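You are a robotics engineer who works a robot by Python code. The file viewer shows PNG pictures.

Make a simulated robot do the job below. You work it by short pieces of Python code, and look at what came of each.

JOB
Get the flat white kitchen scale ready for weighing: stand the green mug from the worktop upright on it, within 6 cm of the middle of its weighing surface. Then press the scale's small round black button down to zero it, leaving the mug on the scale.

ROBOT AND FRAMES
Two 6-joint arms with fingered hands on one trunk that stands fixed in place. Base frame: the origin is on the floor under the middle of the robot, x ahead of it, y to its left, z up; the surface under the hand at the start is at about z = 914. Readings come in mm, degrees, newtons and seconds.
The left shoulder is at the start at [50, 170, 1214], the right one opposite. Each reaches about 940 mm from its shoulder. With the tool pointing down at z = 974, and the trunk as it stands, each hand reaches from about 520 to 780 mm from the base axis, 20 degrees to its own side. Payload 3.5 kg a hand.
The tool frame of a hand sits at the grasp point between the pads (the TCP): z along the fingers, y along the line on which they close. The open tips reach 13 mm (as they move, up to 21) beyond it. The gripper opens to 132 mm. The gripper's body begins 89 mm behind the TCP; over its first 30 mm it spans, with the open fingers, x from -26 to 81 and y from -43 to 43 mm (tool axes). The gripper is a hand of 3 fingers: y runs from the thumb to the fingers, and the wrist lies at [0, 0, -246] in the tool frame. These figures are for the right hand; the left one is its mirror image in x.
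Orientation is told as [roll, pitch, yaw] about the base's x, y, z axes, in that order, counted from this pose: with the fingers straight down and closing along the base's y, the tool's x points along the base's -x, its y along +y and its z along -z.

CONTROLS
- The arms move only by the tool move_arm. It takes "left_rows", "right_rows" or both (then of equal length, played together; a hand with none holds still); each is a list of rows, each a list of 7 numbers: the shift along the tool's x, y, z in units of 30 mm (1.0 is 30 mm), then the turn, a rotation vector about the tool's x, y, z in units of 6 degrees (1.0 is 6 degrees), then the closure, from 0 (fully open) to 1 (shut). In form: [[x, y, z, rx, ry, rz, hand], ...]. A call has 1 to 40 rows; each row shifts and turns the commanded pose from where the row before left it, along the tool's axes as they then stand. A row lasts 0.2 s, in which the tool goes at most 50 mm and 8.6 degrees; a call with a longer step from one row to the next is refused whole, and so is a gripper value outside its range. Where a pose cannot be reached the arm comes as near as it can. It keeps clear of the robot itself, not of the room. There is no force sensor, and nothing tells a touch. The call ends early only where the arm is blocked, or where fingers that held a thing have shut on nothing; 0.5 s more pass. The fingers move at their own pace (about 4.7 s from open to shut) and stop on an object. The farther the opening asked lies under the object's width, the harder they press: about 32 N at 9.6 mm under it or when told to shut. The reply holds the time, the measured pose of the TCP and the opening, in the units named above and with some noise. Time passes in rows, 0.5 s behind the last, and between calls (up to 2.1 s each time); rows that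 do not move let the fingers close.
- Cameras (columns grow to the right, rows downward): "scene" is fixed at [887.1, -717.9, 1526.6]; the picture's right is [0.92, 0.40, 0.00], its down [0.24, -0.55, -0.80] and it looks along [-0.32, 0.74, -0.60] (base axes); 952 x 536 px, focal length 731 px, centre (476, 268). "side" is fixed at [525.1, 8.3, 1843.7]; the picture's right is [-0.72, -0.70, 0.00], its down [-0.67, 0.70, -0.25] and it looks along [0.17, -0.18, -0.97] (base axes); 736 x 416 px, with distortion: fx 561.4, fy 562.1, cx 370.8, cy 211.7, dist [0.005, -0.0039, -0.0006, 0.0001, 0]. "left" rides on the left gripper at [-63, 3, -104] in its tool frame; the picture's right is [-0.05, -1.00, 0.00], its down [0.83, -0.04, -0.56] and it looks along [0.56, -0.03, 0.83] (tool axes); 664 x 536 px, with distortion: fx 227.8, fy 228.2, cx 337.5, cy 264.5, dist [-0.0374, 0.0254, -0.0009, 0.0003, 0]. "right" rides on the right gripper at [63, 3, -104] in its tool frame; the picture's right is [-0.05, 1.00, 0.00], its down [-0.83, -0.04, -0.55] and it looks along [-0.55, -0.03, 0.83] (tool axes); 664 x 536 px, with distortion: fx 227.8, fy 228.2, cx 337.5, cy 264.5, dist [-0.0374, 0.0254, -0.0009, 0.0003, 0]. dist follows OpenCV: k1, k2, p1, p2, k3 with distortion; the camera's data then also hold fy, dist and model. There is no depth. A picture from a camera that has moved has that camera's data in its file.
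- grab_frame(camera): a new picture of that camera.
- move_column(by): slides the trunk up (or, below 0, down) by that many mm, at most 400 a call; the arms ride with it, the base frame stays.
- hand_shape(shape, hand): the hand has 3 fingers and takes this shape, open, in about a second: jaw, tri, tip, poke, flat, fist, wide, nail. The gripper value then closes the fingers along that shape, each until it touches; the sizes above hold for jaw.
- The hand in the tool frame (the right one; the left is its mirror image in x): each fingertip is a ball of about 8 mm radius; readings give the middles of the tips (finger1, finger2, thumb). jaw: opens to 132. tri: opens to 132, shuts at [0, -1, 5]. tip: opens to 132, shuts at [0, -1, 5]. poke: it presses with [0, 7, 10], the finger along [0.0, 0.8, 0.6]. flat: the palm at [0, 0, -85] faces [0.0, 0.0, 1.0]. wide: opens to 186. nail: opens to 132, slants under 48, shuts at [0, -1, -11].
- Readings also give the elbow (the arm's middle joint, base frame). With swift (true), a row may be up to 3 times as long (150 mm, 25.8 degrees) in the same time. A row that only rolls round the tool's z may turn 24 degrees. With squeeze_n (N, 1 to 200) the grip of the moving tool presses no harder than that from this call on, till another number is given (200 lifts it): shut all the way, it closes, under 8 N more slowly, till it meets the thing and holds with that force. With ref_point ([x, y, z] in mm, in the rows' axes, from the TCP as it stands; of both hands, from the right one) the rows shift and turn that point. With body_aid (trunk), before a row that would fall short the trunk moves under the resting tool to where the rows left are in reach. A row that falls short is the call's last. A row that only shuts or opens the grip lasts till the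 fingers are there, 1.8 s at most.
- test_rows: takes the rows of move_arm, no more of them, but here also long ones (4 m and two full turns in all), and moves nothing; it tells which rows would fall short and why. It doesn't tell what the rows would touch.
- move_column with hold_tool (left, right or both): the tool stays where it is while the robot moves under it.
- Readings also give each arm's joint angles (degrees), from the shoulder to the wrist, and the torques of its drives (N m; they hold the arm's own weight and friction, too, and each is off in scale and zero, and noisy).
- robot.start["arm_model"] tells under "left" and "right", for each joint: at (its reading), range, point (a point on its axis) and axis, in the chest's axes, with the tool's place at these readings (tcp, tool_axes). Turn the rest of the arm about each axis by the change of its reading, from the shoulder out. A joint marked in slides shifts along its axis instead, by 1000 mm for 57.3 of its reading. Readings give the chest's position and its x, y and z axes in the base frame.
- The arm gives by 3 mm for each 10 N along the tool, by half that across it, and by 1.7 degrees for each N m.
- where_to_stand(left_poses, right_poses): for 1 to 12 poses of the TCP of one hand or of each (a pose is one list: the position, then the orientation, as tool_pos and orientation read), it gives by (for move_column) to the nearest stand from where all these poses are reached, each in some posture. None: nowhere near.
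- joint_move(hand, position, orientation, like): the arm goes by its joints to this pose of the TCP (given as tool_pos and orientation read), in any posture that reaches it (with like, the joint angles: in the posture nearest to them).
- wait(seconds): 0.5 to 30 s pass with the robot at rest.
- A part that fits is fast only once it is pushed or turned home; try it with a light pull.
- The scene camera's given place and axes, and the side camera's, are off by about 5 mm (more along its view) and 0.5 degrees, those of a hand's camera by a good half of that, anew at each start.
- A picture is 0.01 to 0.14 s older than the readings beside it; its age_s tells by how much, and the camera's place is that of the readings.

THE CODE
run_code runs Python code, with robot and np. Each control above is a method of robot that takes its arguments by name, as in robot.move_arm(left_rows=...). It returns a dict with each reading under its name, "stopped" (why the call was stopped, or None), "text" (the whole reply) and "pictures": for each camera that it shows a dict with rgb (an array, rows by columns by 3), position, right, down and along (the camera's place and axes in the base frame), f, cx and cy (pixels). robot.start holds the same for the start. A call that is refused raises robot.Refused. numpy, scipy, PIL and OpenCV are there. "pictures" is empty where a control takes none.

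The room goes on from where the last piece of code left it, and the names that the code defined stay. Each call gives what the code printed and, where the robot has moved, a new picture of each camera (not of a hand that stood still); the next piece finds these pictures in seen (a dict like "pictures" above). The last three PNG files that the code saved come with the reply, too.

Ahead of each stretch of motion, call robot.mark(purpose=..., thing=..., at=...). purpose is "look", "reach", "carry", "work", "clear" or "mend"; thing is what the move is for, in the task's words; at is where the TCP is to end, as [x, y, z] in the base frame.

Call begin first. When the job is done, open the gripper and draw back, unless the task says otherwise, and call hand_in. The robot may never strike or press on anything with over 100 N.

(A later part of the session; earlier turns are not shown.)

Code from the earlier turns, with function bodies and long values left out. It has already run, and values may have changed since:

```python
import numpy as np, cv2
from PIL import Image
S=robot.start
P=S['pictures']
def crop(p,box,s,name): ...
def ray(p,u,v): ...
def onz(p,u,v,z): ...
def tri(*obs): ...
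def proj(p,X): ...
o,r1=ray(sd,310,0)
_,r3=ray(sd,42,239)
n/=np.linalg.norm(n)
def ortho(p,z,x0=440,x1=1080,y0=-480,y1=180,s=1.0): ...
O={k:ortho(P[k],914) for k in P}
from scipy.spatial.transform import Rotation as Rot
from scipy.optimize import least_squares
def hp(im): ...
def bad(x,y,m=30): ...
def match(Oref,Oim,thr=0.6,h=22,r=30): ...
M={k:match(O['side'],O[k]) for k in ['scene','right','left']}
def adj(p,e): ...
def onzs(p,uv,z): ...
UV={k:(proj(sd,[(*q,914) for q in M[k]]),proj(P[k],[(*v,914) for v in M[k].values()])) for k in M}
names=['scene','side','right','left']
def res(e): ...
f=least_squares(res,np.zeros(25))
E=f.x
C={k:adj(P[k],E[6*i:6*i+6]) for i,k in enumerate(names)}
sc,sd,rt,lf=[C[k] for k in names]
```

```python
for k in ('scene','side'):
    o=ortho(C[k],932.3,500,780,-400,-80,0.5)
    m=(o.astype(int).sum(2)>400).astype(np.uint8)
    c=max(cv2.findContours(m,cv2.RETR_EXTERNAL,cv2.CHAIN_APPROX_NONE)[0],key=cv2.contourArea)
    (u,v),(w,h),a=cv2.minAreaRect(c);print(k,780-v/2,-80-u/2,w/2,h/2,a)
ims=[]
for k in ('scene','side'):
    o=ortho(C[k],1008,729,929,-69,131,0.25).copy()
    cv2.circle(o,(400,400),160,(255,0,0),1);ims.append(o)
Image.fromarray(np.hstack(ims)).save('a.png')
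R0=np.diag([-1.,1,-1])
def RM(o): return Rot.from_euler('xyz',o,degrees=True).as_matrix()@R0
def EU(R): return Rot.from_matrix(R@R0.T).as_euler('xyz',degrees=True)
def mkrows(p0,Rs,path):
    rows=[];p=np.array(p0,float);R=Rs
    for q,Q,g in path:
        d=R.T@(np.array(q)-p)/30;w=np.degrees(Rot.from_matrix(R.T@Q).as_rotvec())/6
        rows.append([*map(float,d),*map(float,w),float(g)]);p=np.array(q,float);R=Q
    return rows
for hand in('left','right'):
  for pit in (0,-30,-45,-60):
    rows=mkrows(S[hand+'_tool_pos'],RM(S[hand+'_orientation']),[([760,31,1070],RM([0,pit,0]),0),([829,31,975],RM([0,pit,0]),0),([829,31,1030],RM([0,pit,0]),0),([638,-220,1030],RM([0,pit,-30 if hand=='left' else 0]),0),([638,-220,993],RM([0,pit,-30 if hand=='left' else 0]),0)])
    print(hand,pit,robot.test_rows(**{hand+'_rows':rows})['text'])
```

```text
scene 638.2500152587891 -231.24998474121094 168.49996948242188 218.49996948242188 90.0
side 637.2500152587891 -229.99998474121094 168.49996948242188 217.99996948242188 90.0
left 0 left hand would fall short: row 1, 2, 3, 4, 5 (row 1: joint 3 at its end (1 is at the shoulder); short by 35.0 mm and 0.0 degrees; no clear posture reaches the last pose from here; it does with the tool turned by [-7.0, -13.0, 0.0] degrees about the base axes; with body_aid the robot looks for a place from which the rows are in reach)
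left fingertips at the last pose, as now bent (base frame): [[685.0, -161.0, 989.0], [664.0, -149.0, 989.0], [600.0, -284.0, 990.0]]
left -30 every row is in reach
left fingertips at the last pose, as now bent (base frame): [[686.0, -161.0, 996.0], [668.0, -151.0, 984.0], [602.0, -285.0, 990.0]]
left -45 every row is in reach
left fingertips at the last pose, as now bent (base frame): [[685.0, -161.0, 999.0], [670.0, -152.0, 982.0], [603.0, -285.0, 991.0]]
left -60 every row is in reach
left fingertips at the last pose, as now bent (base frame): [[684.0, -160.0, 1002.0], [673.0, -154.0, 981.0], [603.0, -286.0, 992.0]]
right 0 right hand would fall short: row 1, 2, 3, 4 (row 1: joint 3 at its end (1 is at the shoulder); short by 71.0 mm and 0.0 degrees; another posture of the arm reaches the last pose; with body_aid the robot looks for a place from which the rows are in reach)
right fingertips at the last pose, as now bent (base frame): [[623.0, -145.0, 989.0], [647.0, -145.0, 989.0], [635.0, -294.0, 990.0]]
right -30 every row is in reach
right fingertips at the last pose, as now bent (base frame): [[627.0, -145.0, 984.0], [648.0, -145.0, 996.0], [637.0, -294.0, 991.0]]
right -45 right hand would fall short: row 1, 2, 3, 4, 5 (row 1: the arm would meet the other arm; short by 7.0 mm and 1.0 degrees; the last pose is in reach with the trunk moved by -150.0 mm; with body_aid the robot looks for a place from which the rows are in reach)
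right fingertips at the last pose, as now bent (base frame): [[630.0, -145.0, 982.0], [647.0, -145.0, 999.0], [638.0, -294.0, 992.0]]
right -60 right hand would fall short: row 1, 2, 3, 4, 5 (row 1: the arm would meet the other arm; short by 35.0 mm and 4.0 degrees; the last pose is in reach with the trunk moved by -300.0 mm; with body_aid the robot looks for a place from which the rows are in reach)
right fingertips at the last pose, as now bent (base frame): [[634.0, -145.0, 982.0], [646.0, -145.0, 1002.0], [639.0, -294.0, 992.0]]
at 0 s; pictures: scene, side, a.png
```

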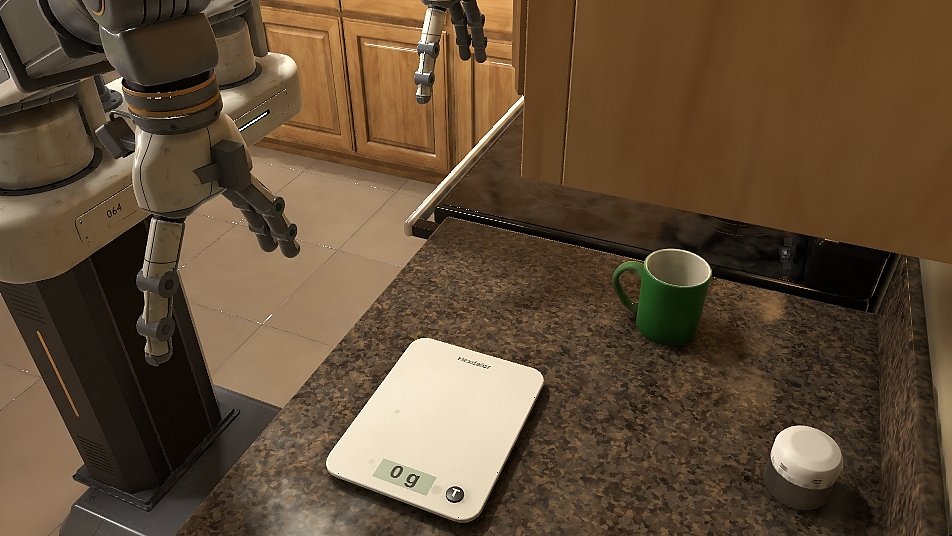

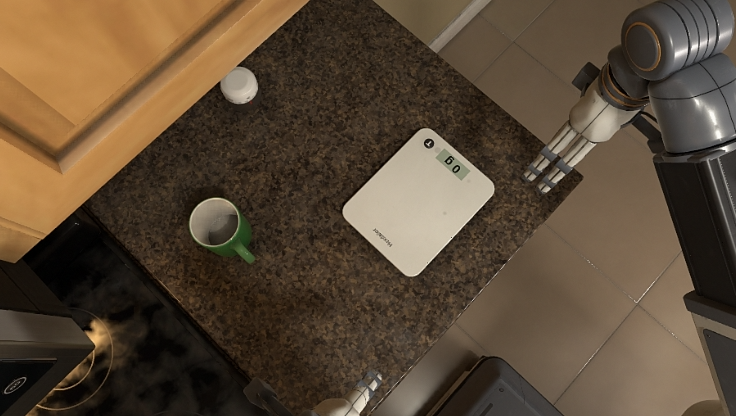

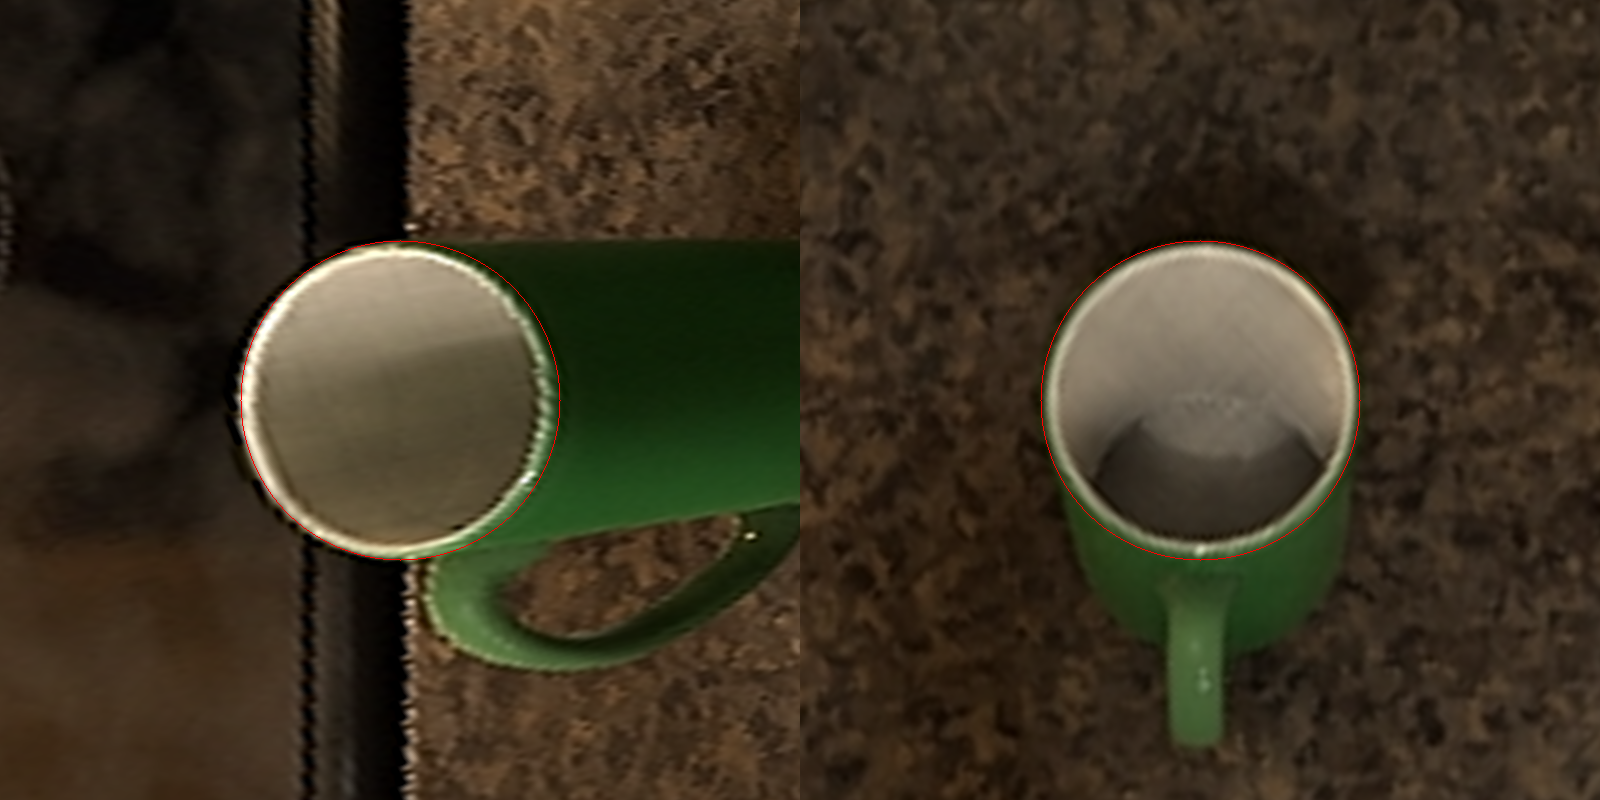

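```python
from scipy.spatial.transform import Slerp
from math import comb
def bez(pts,Ra,Rb,n,g0,g1,r0=0.,r1=1.):
    pts=np.array(pts,float);k=len(pts)-1
    T=np.linspace(0,1,400);B=sum(comb(k,i)*((1-T)**(k-i)*T**i)[:,None]*pts[i] for i in range(k+1))
    L=np.r_[0,np.cumsum(np.linalg.norm(np.diff(B,axis=0),axis=1))];L/=L[-1]
    sl=Slerp([0,1],Rot.from_matrix([Ra,Rb]));out=[]
    for i in range(1,n+1):
        t=i/n;s=t*t*(3-2*t)
        out.append((np.array([np.interp(s,L,B[:,j]) for j in range(3)]),sl(np.clip((s-r0)/(r1-r0),0,1)).as_matrix(),g0+(g1-g0)*t))
    return out
def show(r,h):
    print('stopped',r['stopped'])
    for k in r:
        if k.startswith(h) or k in('time','chest position'): print(k,r[k])
Rg=RM([0,-28,-10]);u=np.array([np.cos(np.radians(-10)),np.sin(np.radians(-10)),0])
G=np.array([829,31,984.])-4*u
pre=G-85*Rg[:,2]
p0=np.array(S['left_tool_pos']);Rs=RM(S['left_orientation'])
path=bez([p0,p0+[110,-25,-15],pre-55*Rg[:,2],pre],Rs,Rg,13,0,0.1,0,.9)
rows=mkrows(p0,Rs,path)
for q,Q,g in path: print(q.round(),(q-246*Q[:,2]).round())
t=robot.test_rows(left_rows=rows)['text'];print(t)
if t.startswith('every'):
    robot.mark(purpose='reach',thing='green mug',at=G.round(1).tolist())
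    r=robot.move_arm(left_rows=rows);show(r,'left');print(pre)
```

```text
[ 509.  100. 1179.] [ 507.  100. 1425.]
[ 523.   97. 1177.] [ 515.   97. 1423.]
[ 545.   92. 1173.] [ 527.   93. 1418.]
[ 573.   85. 1166.] [ 543.   89. 1410.]
[ 604.   78. 1158.] [ 561.   83. 1400.]
[ 637.   71. 1147.] [ 579.   78. 1386.]
[ 671.   63. 1134.] [ 599.   74. 1369.]
[ 703.   56. 1120.] [ 617.   69. 1350.]
[ 732.   50. 1105.] [ 633.   66. 1329.]
[ 756.   45. 1090.] [ 647.   64. 1309.]
[ 773.   41. 1075.] [ 660.   61. 1292.]
[ 783.   39. 1064.] [ 669.   59. 1281.]
[ 786.   39. 1059.] [ 672.   59. 1276.]
every row is in reach
left fingertips at the last pose, as now bent (base frame): [[811.0, 111.0, 1061.0], [790.0, 114.0, 1050.0], [774.0, -34.0, 1057.0]]
stopped None
time 3.8
left_tool_pos [786.1, 40.3, 1058.7]
left_orientation [-0.2, -27.8, -9.7]
left_finger_gap 119.1
left_shape jaw
left_fingertips [[-11.7, 68.1, 4.5], [11.4, 68.0, 4.4], [0.0, -68.0, 4.0]]
left_joint angles [-9.9, 95.8, 0.0, 12.2, 0.1, -67.8, 90.1]
left_joint torques [-1.09, 22.16, 1.62, 0.54, 0.03, 0.34, 0.06]
left_elbow [576.4, 78.5, 1263.8]
left joints allow a turn about the tool's z of [260.0, -80.0]
chest position [1.2, -0.2, 1213.7]
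[ 785.76193403   38.62403762 1059.05054539]
at 4 s; pictures: scene, left, side
```

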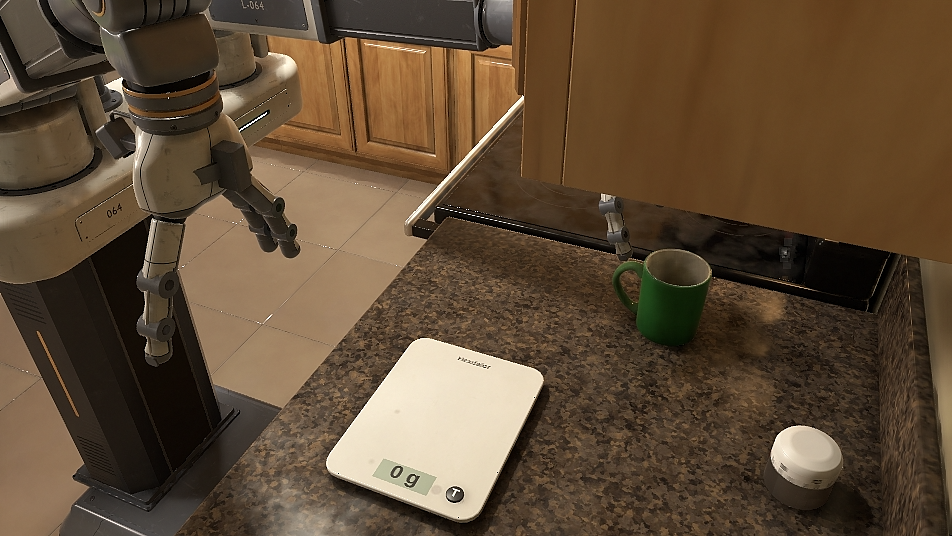

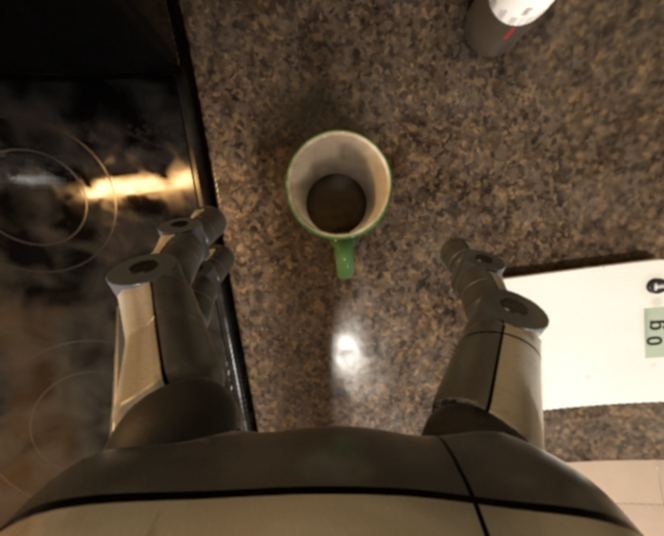

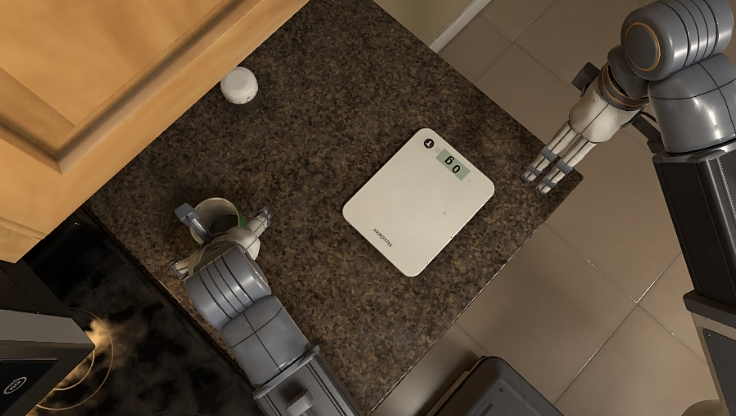

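```python
L=seen['left'];print(L['position'],L['along'])
o=ortho(L,1008,729,929,-69,131,0.25).copy();cv2.circle(o,(400,400),160,(255,0,0),1)
Image.fromarray(o).save('a.png')
print(onz(L,338.5,185,1008))
```

```text
[ 792.2   43.2 1179.9] [-0.1027 -0.0136 -0.9946]
[ 832.54325098   32.74743897 1008.        ]
at 4 s; pictures: a.png
```

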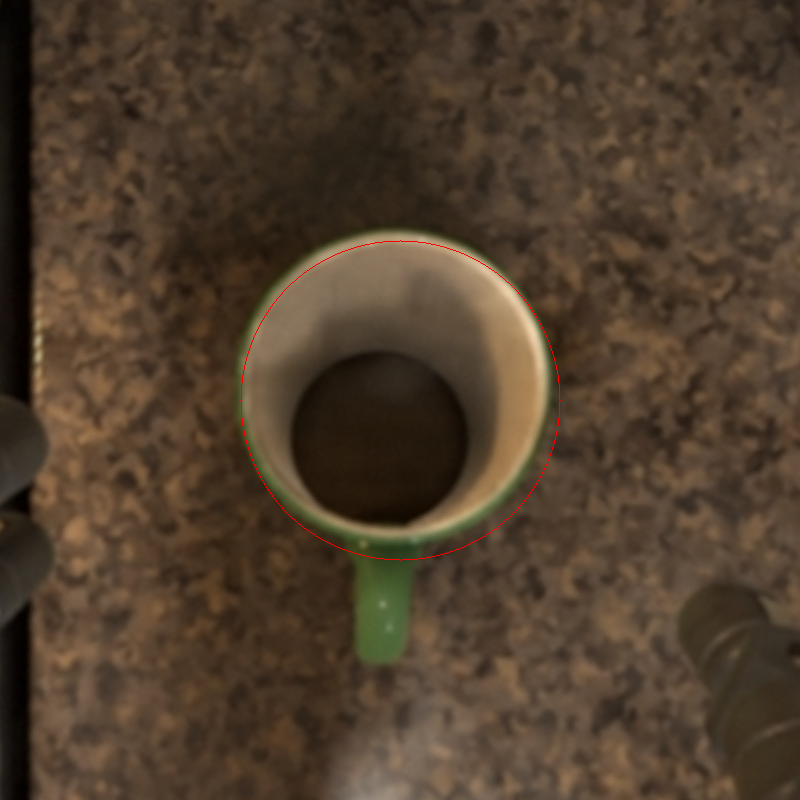

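```python
MUG=np.array([831,31.5])
G=np.array([*MUG,984.])-4*u
p0=np.array([786,39.6,1058.9])
path=bez([p0,G],Rg,Rg,6,0.1,0.22)+[(G,Rg,1.0)]
rows=mkrows(p0,Rg,path)
robot.mark(purpose='reach',thing='green mug',at=G.round(1).tolist())
r=robot.move_arm(left_rows=rows,squeeze_n=22);show(r,'left');print(G)
rg=r
```

```text
stopped None
time 7.3
left_tool_pos [827.3, 33.3, 985.6]
left_orientation [-0.2, -27.8, -9.7]
left_finger_gap 70.2
left_shape jaw
left_fingertips [[-12.3, 42.1, 5.7], [12.8, 41.5, 5.4], [0.1, -46.4, 3.5]]
left_joint angles [-9.9, 89.2, 0.0, 14.4, 0.2, -61.3, 90.0]
left_joint torques [-1.04, 24.03, 1.62, -1.3, -0.09, 0.42, 0.09]
left_elbow [611.3, 70.5, 1205.7]
left joints allow a turn about the tool's z of [260.0, -80.0]
chest position [1.4, -0.2, 1213.7]
[827.06076899  32.19459271 984.        ]
at 7 s; pictures: scene, left, side
```

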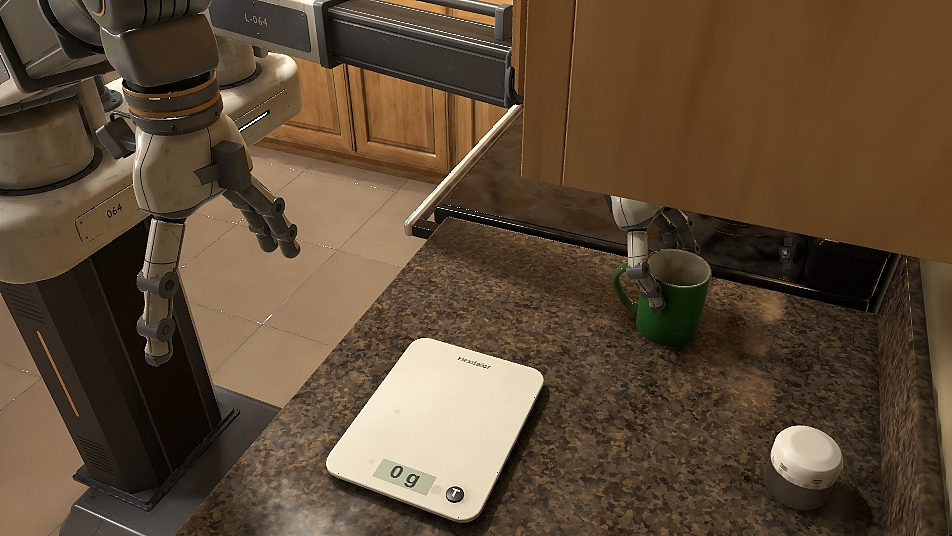

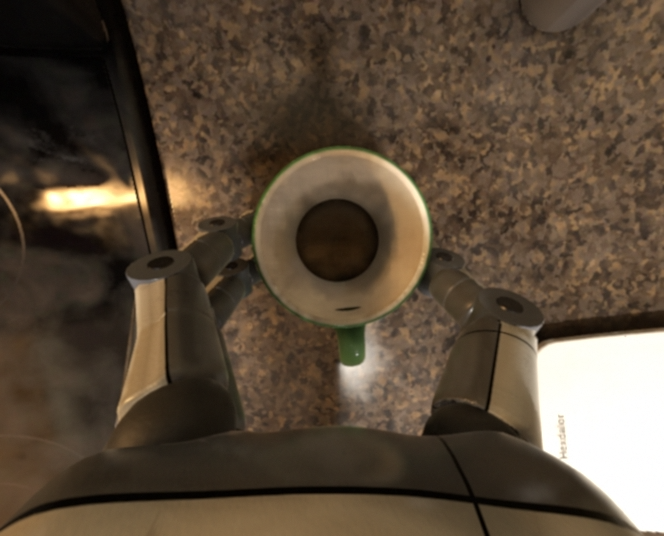

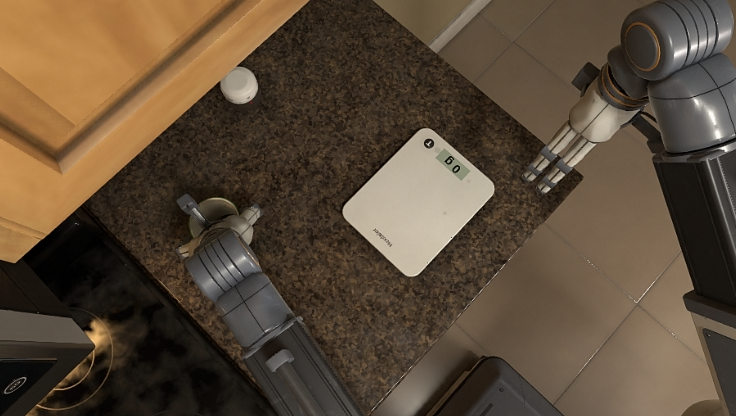

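```python
L0=seen['left'];SC0=seen['scene']
for uv in [(252,237),(432,237),(342,146),(342,328)]: print(onz(L0,*uv,1008).round(1))
Rn=RM(rg['left_orientation'])
for t in rg['left_fingertips']: print((np.array(rg['left_tool_pos'])+Rn@t).round(1))
a=Image.fromarray(np.hstack([P['scene']['rgb'][200:360,590:740],SC0['rgb'][200:360,590:740]]));a.resize((1500,800),Image.BICUBIC).save('a.png')
Rp=RM([0,-28,-28]);u2=np.array([np.cos(np.radians(-28)),np.sin(np.radians(-28)),0])
PL=np.array([637,-218,984+18.3])-4*u2
H=PL+[0,0,16]
cpath=bez([G,G+[0,0,75],G+[-30,-35,75],H+[35,45,45],H+[0,0,45],H],Rg,Rp,18,1,1,.1,.9)
for q,Q,g in cpath: print(q.round())
crows=mkrows(G,Rg,cpath)
print(robot.test_rows(left_rows=crows)['text'])
```

```text
[ 838.4   71.3 1008. ]
[ 828.5   -6.6 1008. ]
[ 871.1   28.1 1008. ]
[ 792.9   37.8 1008. ]
[847.8  72.5 986.2]
[825.7  75.7 974.7]
[820.9 -12.7 982.6]
[827.  32. 987.]
[827.  32. 997.]
[ 825.   29. 1011.]
[ 818.   21. 1027.]
[ 806.    6. 1039.]
[ 790.  -14. 1047.]
[ 773.  -36. 1052.]
[ 755.  -59. 1055.]
[ 736.  -84. 1057.]
[ 717. -108. 1058.]
[ 699. -131. 1058.]
[ 681. -154. 1056.]
[ 666. -175. 1054.]
[ 652. -192. 1049.]
[ 641. -206. 1041.]
[ 635. -214. 1031.]
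[ 634. -216. 1022.]
[ 633. -216. 1018.]
every row is in reach
left fingertips at the last pose, as now bent (base frame): [[664.0, -185.0, 1021.0], [645.0, -176.0, 1010.0], [613.0, -257.0, 1016.0]]
at 7 s; pictures: scene, side, a.png
```

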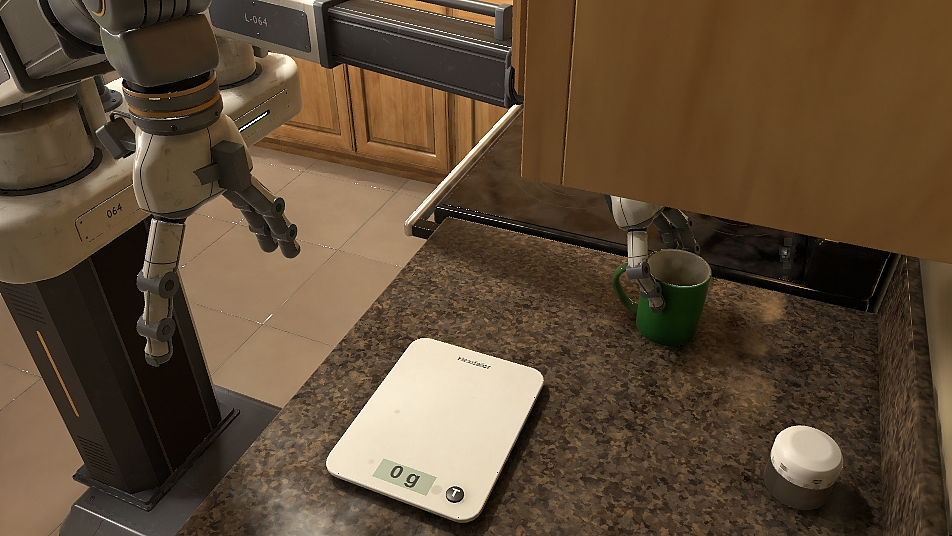

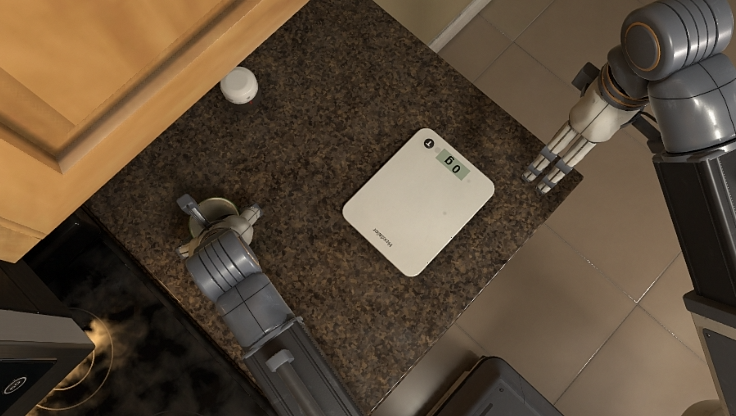

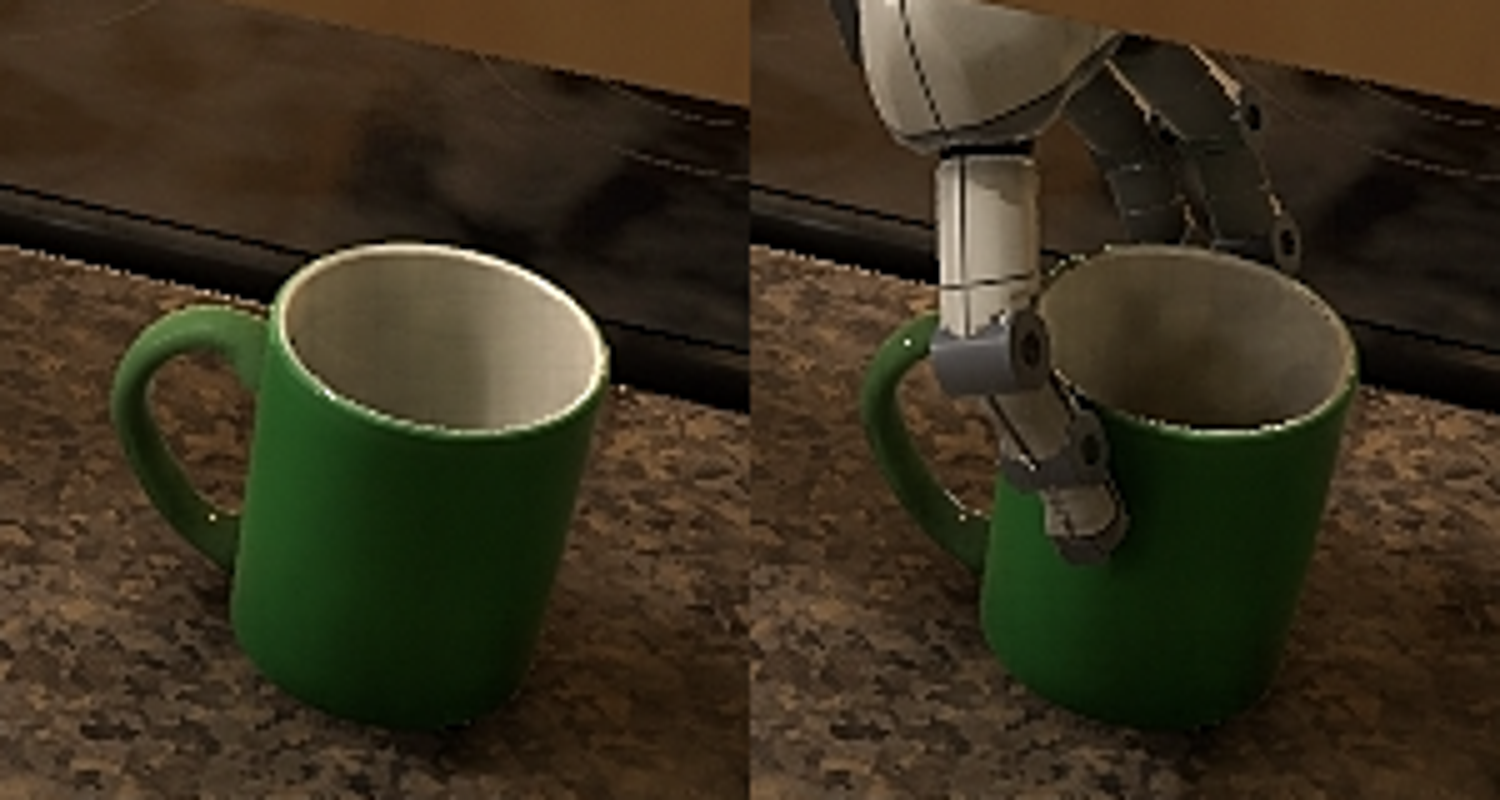

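```python
robot.mark(purpose='carry',thing='green mug',at=PL.round(1).tolist())
r=robot.move_arm(left_rows=crows);show(r,'left');print(H)
```

```text
stopped None
time 11.3
left_tool_pos [631.7, -216.1, 1019.8]
left_orientation [0.0, -28.2, -28.0]
left_finger_gap 70.2
left_shape jaw
left_fingertips [[-12.3, 42.1, 5.7], [12.8, 41.5, 5.4], [0.1, -46.4, 3.5]]
left_joint angles [-34.6, 92.3, 0.0, 9.3, -3.3, -64.3, 97.0]
left_joint torques [-1.4, 23.04, 1.29, -0.75, -0.07, 0.68, 0.09]
left_elbow [445.5, -102.2, 1234.0]
left joints allow a turn about the tool's z of [270.0, -70.0]
chest position [1.3, -0.6, 1213.7]
[ 633.46820963 -216.12211375 1018.3       ]
at 11 s; pictures: scene, left, side
```

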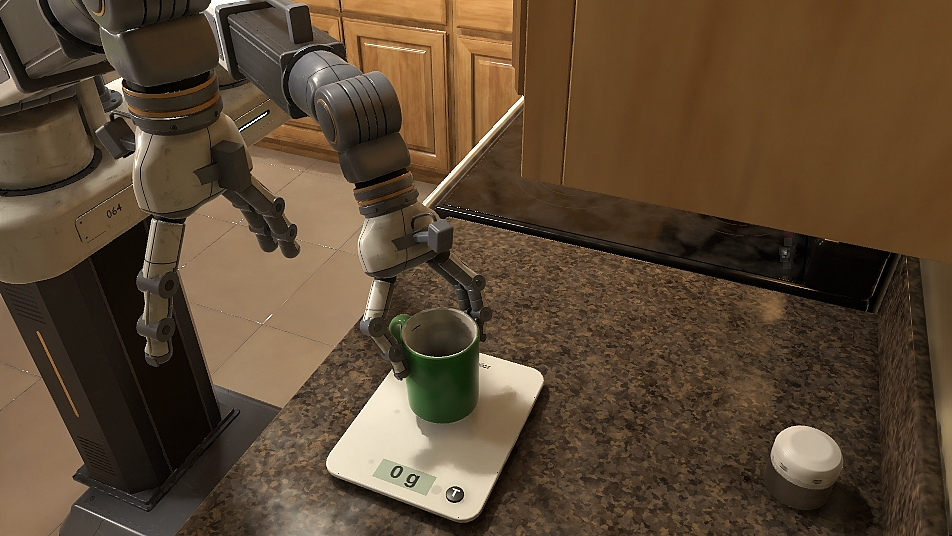

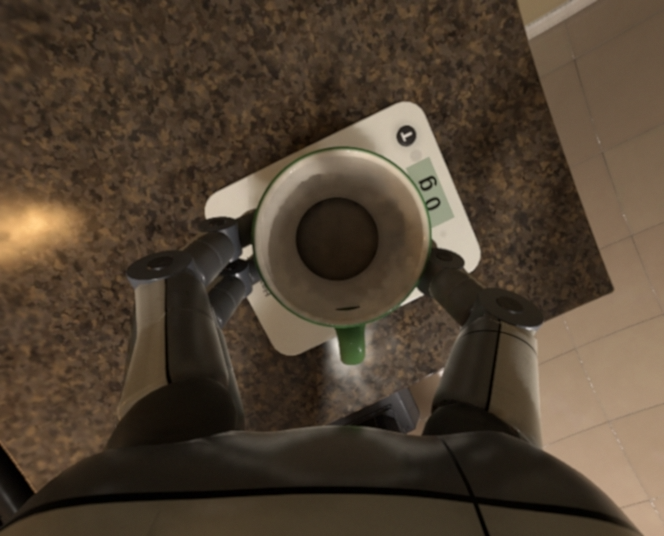

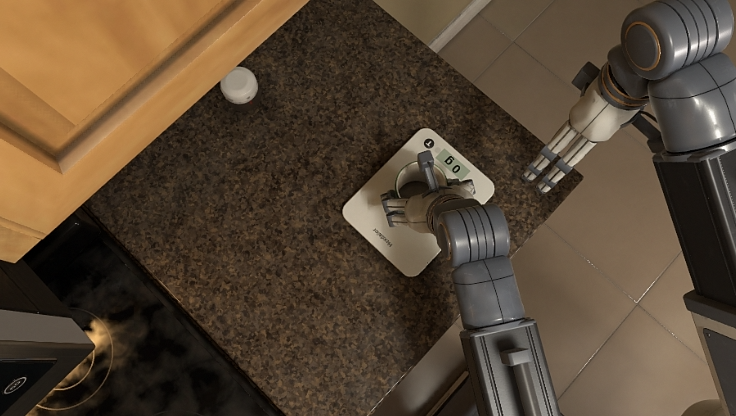

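```python
PL2=H+[0,0,-17]
rows=mkrows(H,Rp,[(H+[0,0,-d],Rp,1) for d in (6,12,15.5,17)])
robot.mark(purpose='carry',thing='green mug',at=PL2.round(1).tolist())
r=robot.move_arm(left_rows=rows);show(r,'left')
```

```text
stopped None
time 12.4
left_tool_pos [632.9, -217.6, 1003.8]
left_orientation [0.0, -28.3, -28.2]
left_finger_gap 70.2
left_shape jaw
left_fingertips [[-12.3, 42.1, 5.7], [12.8, 41.5, 5.4], [0.1, -46.4, 3.5]]
left_joint angles [-34.6, 90.7, 0.0, 9.3, -3.4, -62.6, 97.2]
left_joint torques [-1.52, 18.36, 1.65, -2.04, 0.18, -0.04, 0.05]
left_elbow [446.2, -101.8, 1219.5]
left joints allow a turn about the tool's z of [270.0, -70.0]
chest position [1.1, -0.5, 1213.8]
at 12 s; pictures: scene, left, side
```

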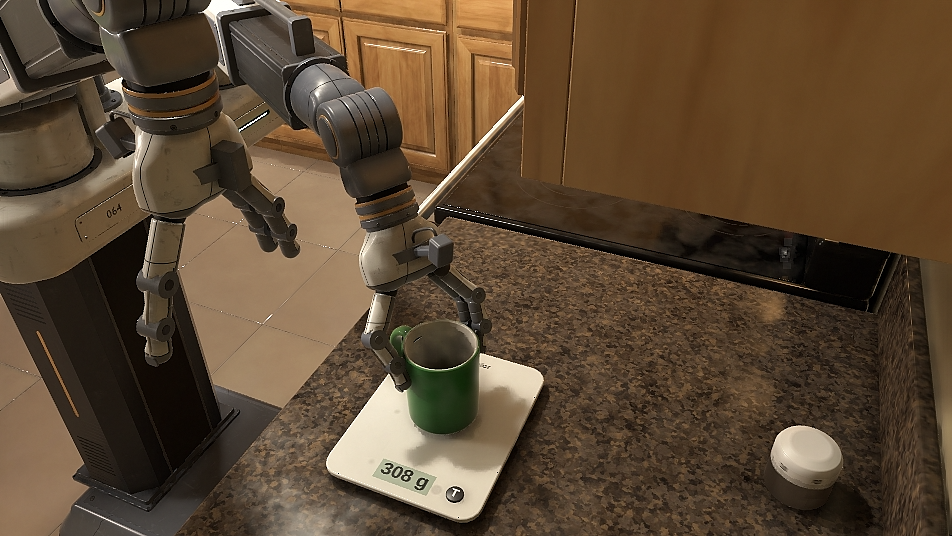

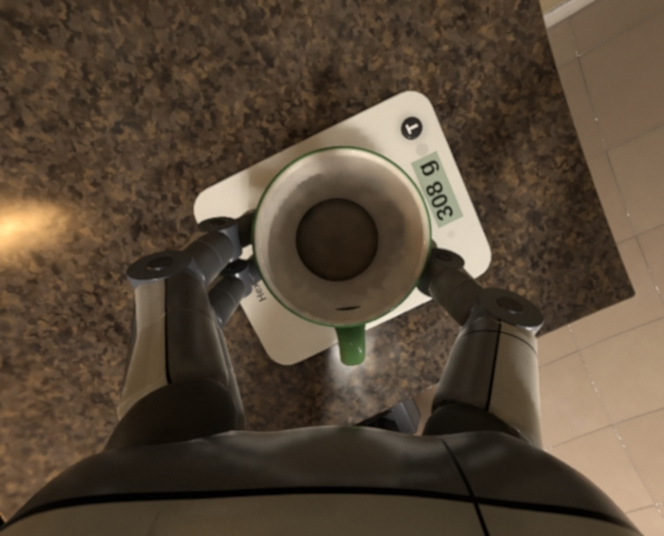

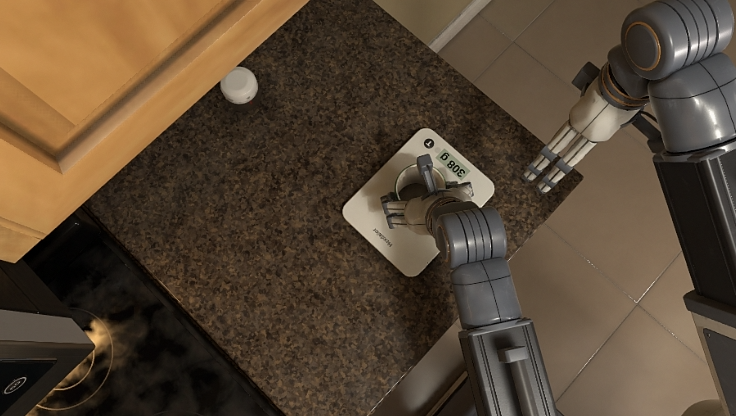

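```python
print('button by left cam',onz(seen['left'],412,128,934))
Eend=np.array([600,-20,1135.]);Re=RM([0,-20,-20])
path=[(PL2,Rp,0.18)]+bez([PL2,PL2+[-15,8,110],PL2+[-20,15,135],Eend],Rp,Re,12,0.15,0,.3,1)
for q,Q,g in path: print(q.round())
rows=mkrows(PL2,Rp,path)
t=robot.test_rows(left_rows=rows)['text'];print(t)
if t.startswith('every'):
    robot.mark(purpose='clear',thing='green mug',at=Eend.tolist())
    r=robot.move_arm(left_rows=rows);show(r,'left')
    if r['stopped'] is None:
        robot.mark(purpose='reach',thing="scale's small round black button",at=[693,-316,947])
        r=robot.hand_shape(shape='poke',hand='right');show(r,'right')
```

```text
button by left cam [ 694.73266308 -313.8198304   934.        ]
[ 633. -216. 1001.]
[ 633. -216. 1007.]
[ 631. -214. 1022.]
[ 627. -212. 1045.]
[ 623. -206. 1074.]
[ 618. -191. 1103.]
[ 613. -161. 1122.]
[ 609. -127. 1130.]
[ 606.  -94. 1133.]
[ 603.  -65. 1135.]
[ 602.  -41. 1135.]
[ 600.  -26. 1135.]
[ 600.  -20. 1135.]
every row is in reach
left fingertips at the last pose, as now bent (base frame): [[626.0, 16.0, 1136.0], [604.0, 22.0, 1127.0], [585.0, -63.0, 1132.0]]
stopped None
time 16.7
left_tool_pos [598.6, -18.6, 1135.6]
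left_orientation [-0.1, -20.3, -20.1]
left_finger_gap 129.9
left_shape jaw
left_fingertips [[-12.3, 74.3, 5.4], [12.2, 74.3, 4.5], [0.2, -76.0, 4.3]]
left_joint angles [-18.8, 107.3, 0.0, 5.6, 0.5, -87.0, 88.7]
left_joint torques [-1.62, 18.03, 1.45, 3.4, -0.07, 0.13, 0.07]
left_elbow [423.3, 41.0, 1339.5]
left joints allow a turn about the tool's z of [260.0, -80.0]
chest position [1.0, -0.3, 1213.7]
stopped None
time 18.3
right_tool_pos [520.1, -365.6, 1166.6]
right_orientation [0.0, 0.0, 0.0]
right_finger_gap 0.0
right_shape poke
right_fingertips [[11.3, 17.1, -18.8], [-11.8, 16.9, -19.7], [0.6, 25.7, -15.7]]
right_joint angles [22.6, 111.6, 0.0, 7.1, 0.0, -111.6, -112.6]
right_joint torques [0.46, 11.22, -1.53, 9.25, 0.13, 0.05, -0.01]
right_elbow [432.9, -327.1, 1378.2]
chest position [1.0, -0.2, 1213.7]
at 18 s; pictures: scene, right, left, side
```

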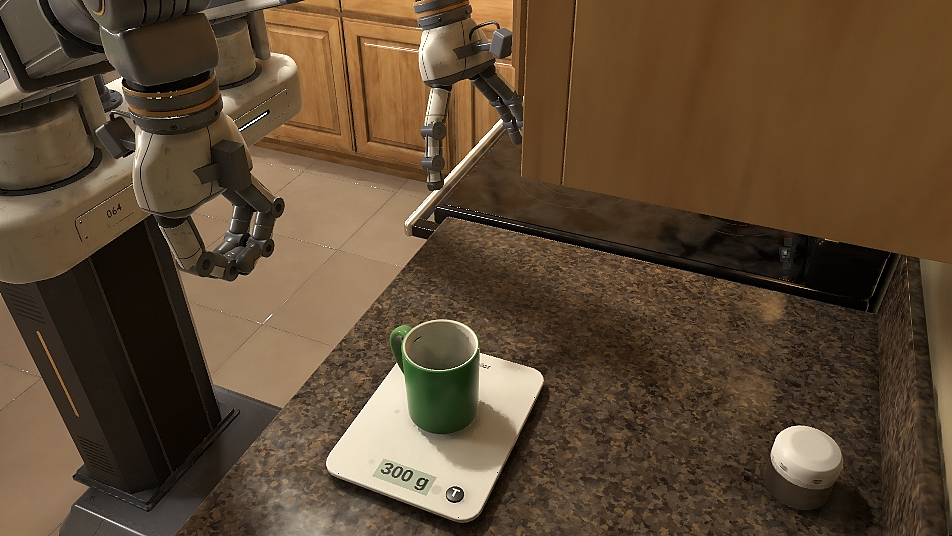

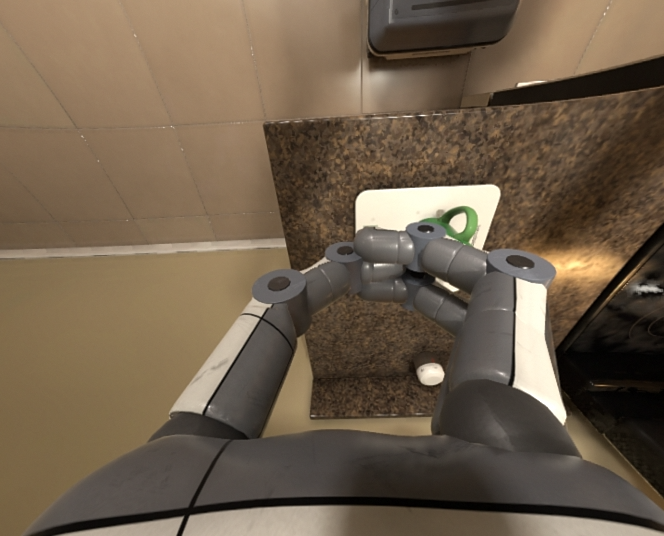

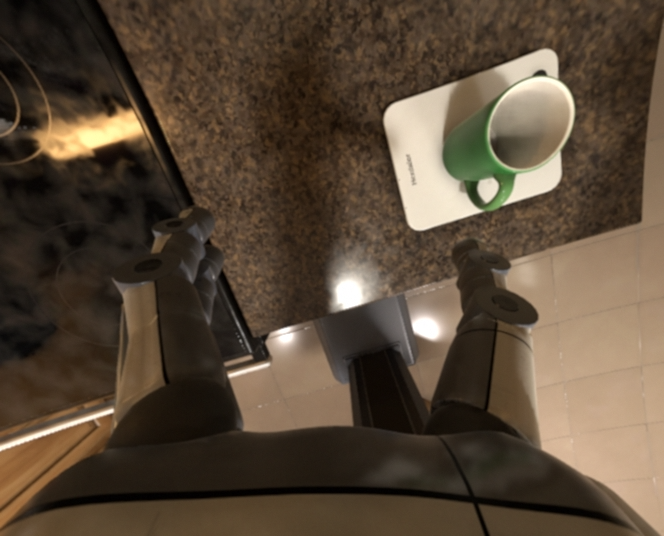

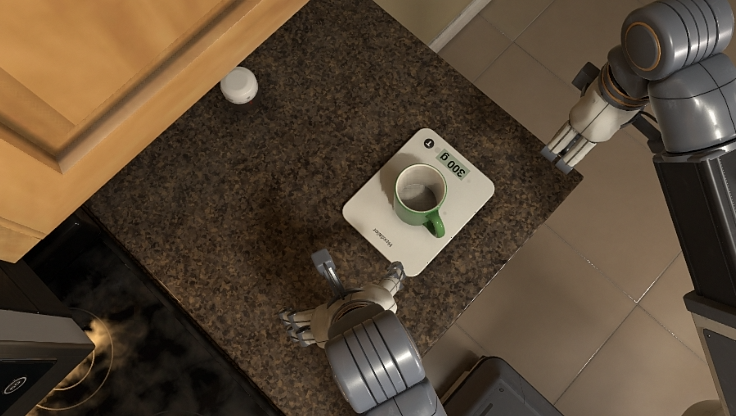

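```python
r=robot.grab_frame(camera='scene');print(r['text'])
crop(r['pictures']['scene'],(120,140,320,310),6,'a.png')
r2=robot.grab_frame(camera='right')
crop(r2['pictures']['right'],(200,180,600,420),3,'b.png')
```

```text
taken
at 18 s; pictures: a.png, b.png
```

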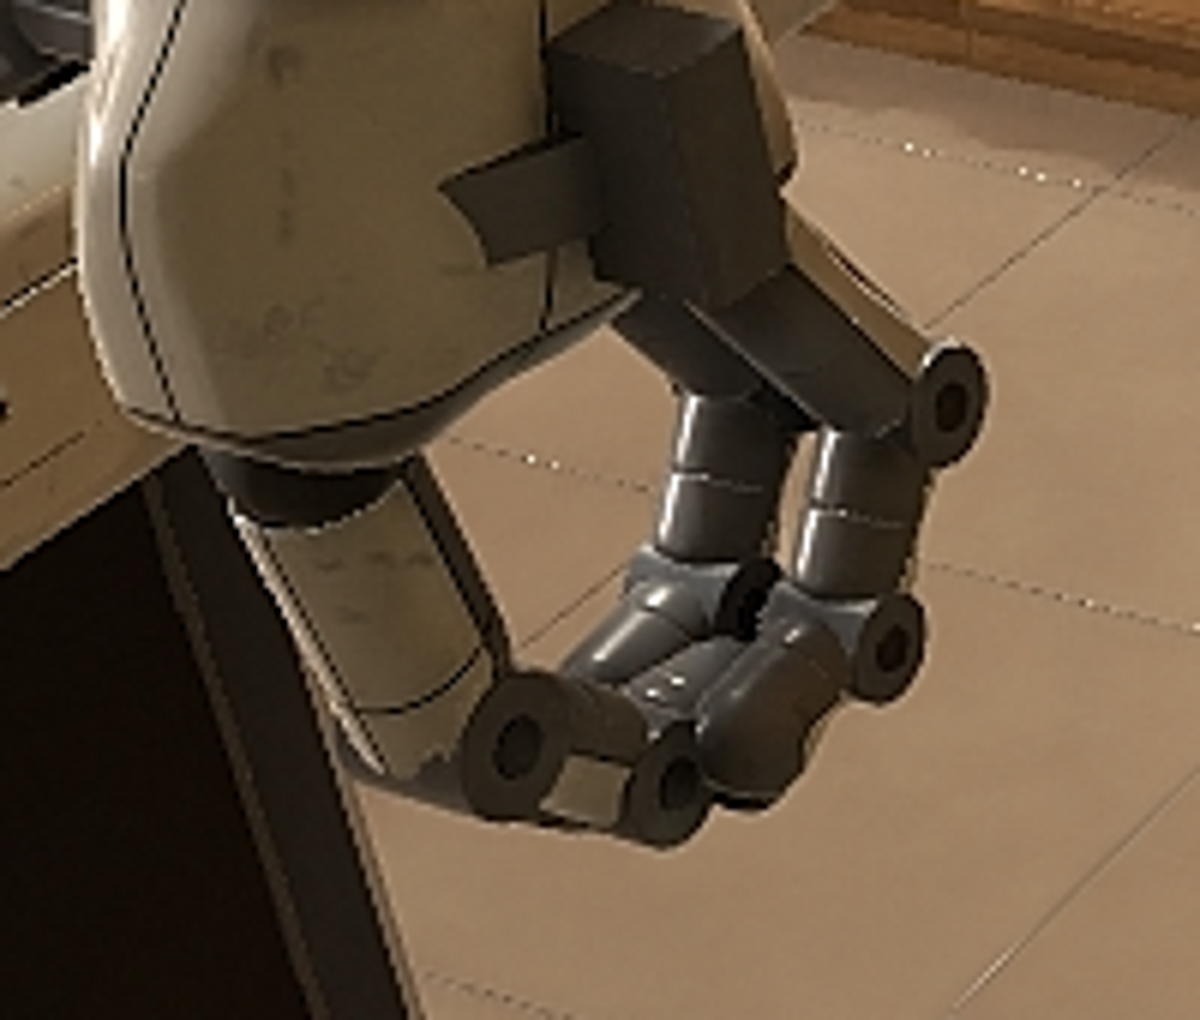

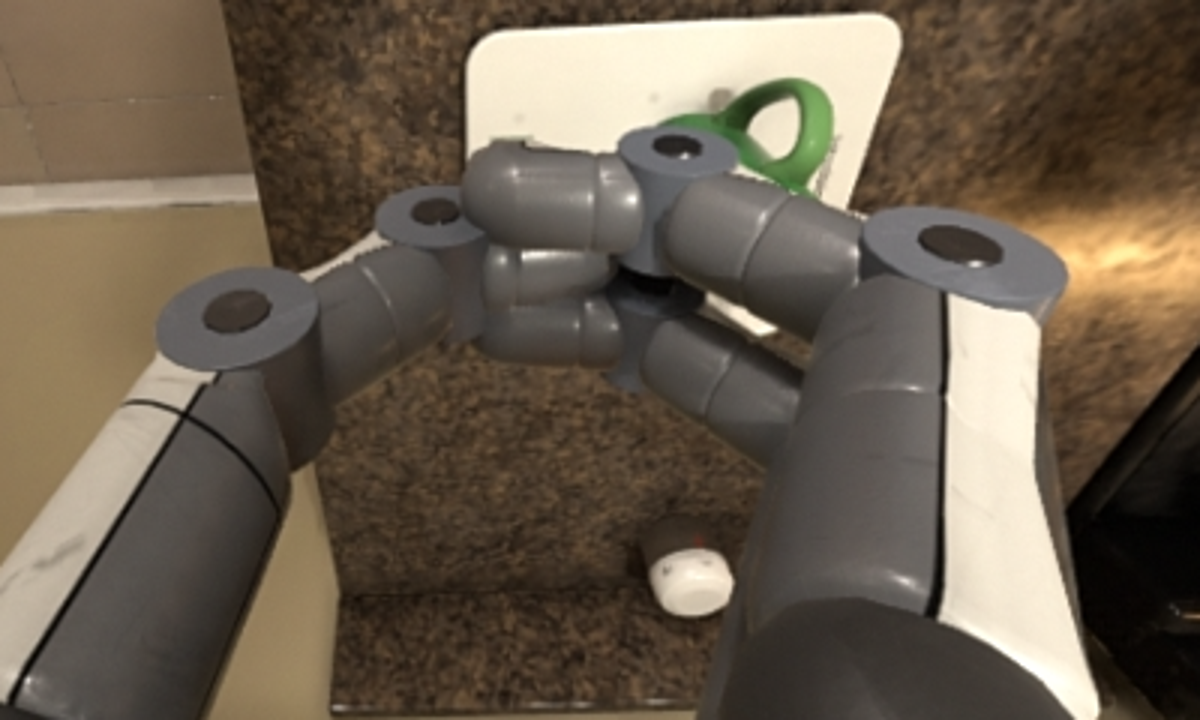

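```python
BT=np.array([693.5,-315.5,934.])
YW=-125
Rb=RM([0,0,YW]);p0=np.array([520.05,-365.65,1166.55]);A=BT+[0,0,13+50]
n=18
w=np.ones(n);w[:3]=[.3,.6,.9];w[-3:]=[.9,.6,.3];s=np.cumsum(w)/w.sum()
pp=bez([p0,p0+[110,25,-15],A+[0,0,90],A],Rb,Rb,n,1,1)
path=[(pp[i][0],RM([0,0,YW*s[i]]),1.0) for i in range(n)]
rows=mkrows(p0,RM([0,0,0]),path);print(np.abs(np.array(rows)).max(0))
t=robot.test_rows(right_rows=rows+[[0,0,2.5,0,0,0,1]])['text'];print(t)
if t.startswith('every'):
    robot.mark(purpose='reach',thing="scale's small round black button",at=(BT+[0,0,13]).tolist())
    r=robot.move_arm(right_rows=rows);show(r,'right');print(A)
```

```text
[0.43934992 0.57637119 0.60469273 0.         0.         1.33547009
 1.        ]
every row is in reach
right fingertips at the last pose, as now bent (base frame): [[712.0, -314.0, 943.0], [698.0, -334.0, 943.0], [712.0, -329.0, 940.0]]
stopped None
time 23.1
right_tool_pos [691.2, -314.8, 999.3]
right_orientation [0.1, -0.1, -124.8]
right_finger_gap 0.0
right_shape poke
right_fingertips [[12.4, 19.2, -22.0], [-12.0, 19.4, -21.8], [-0.4, 26.8, -21.4]]
right_joint angles [12.6, 92.8, 0.0, 13.5, -0.2, -92.7, 22.3]
right_joint torques [0.55, 14.51, -1.5, 1.99, 0.07, 0.05, 0.0]
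right_elbow [593.1, -290.8, 1241.9]
right joints allow a turn about the tool's z of [150.0, -190.0]
chest position [1.3, -0.2, 1213.7]
[ 693.5 -315.5  997. ]
at 23 s; pictures: scene, right, side
```

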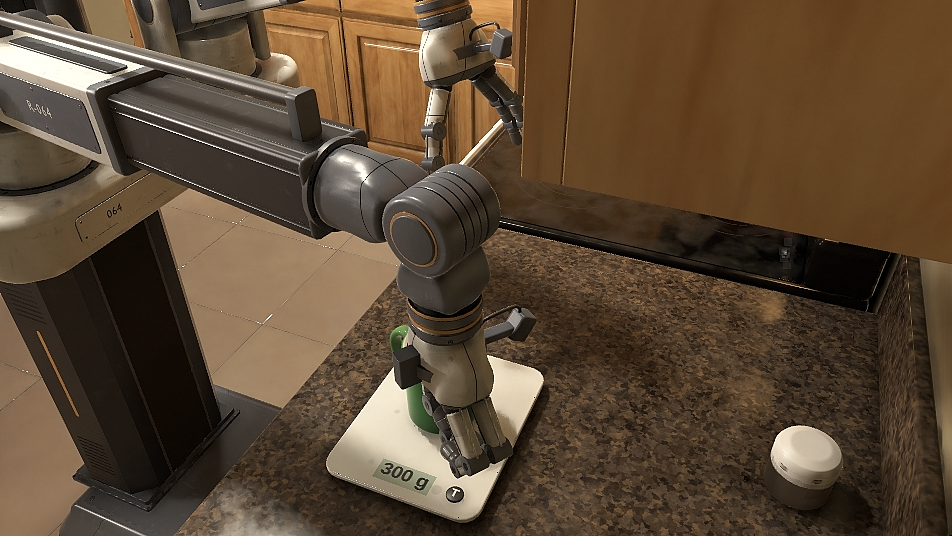

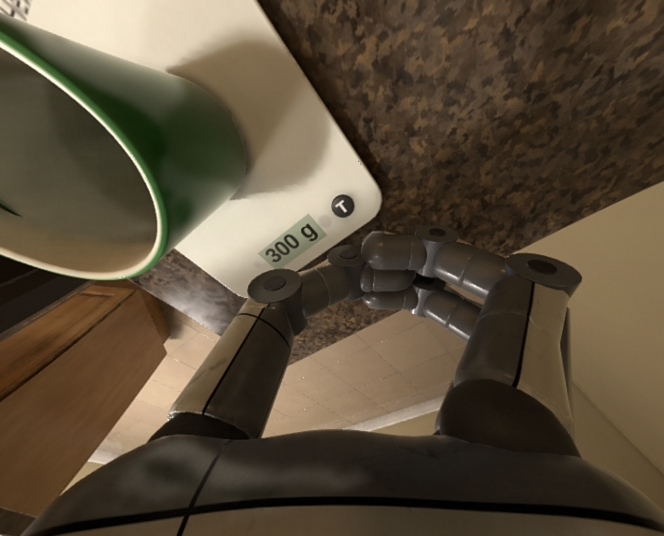

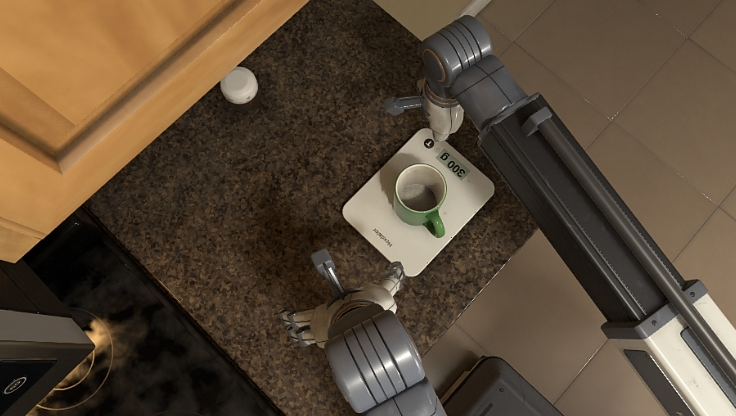

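```python
R1=seen['right'];rA=r
crop(R1,(220,170,600,360),3,'a.png')
crop(seen['scene'],(390,380,540,520),7,'b.png')
print('button',onz(R1,343,206,934))
def tocam(p,pos,ori):
    R=RM(ori);q=dict(p);q['position']=R.T@(np.array(p['position'])-pos)
    for a in('right','down','along'): q[a]=R.T@np.array(p[a])
    return q
rtT=tocam(rt,np.array(S['right_tool_pos']),S['right_orientation']);scT=tocam(sc,np.array([520.1,-365.6,1166.6]),[0,0,0])
print(rtT['position'],tocam(R1,np.array(rA['right_tool_pos']),rA['right_orientation'])['position'])
def mir(p):
    q=dict(p)
    for a in('position','right','down','along'): q[a]=np.array(p[a])*[-1,1,1]
    return q
for nm,a,b in [('tk1',(520,745),(238,312)),('tk2',(680,783),(436,211)),('fk1',(955,403),(962,245)),('fk2',(893,648),(677,147))]:
    print(nm,tri((mir(scT),120+a[0]/6-.5,140+a[1]/6-.5),(rtT,200+b[0]/3-.5,180+b[1]/3-.5)))
```

```text
button [ 696.23827457 -312.30433228  934.        ]
[  63.21559275    5.17012917 -105.18063293] [  64.45195568    1.53670999 -103.9101243 ]
tk1 (array([ 10.1, -19.9, -39.6]), [np.float64(1.9), np.float64(1.9)])
tk2 (array([ 10.2,   4.9, -17.4]), [np.float64(2.3), np.float64(2.3)])
fk1 (array([ 29.5,  48. , -57.4]), [np.float64(1.5), np.float64(1.5)])
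fk2 (array([ 22. ,  36.5, -22.9]), [np.float64(2.2), np.float64(2.2)])
at 23 s; pictures: a.png, b.png
```

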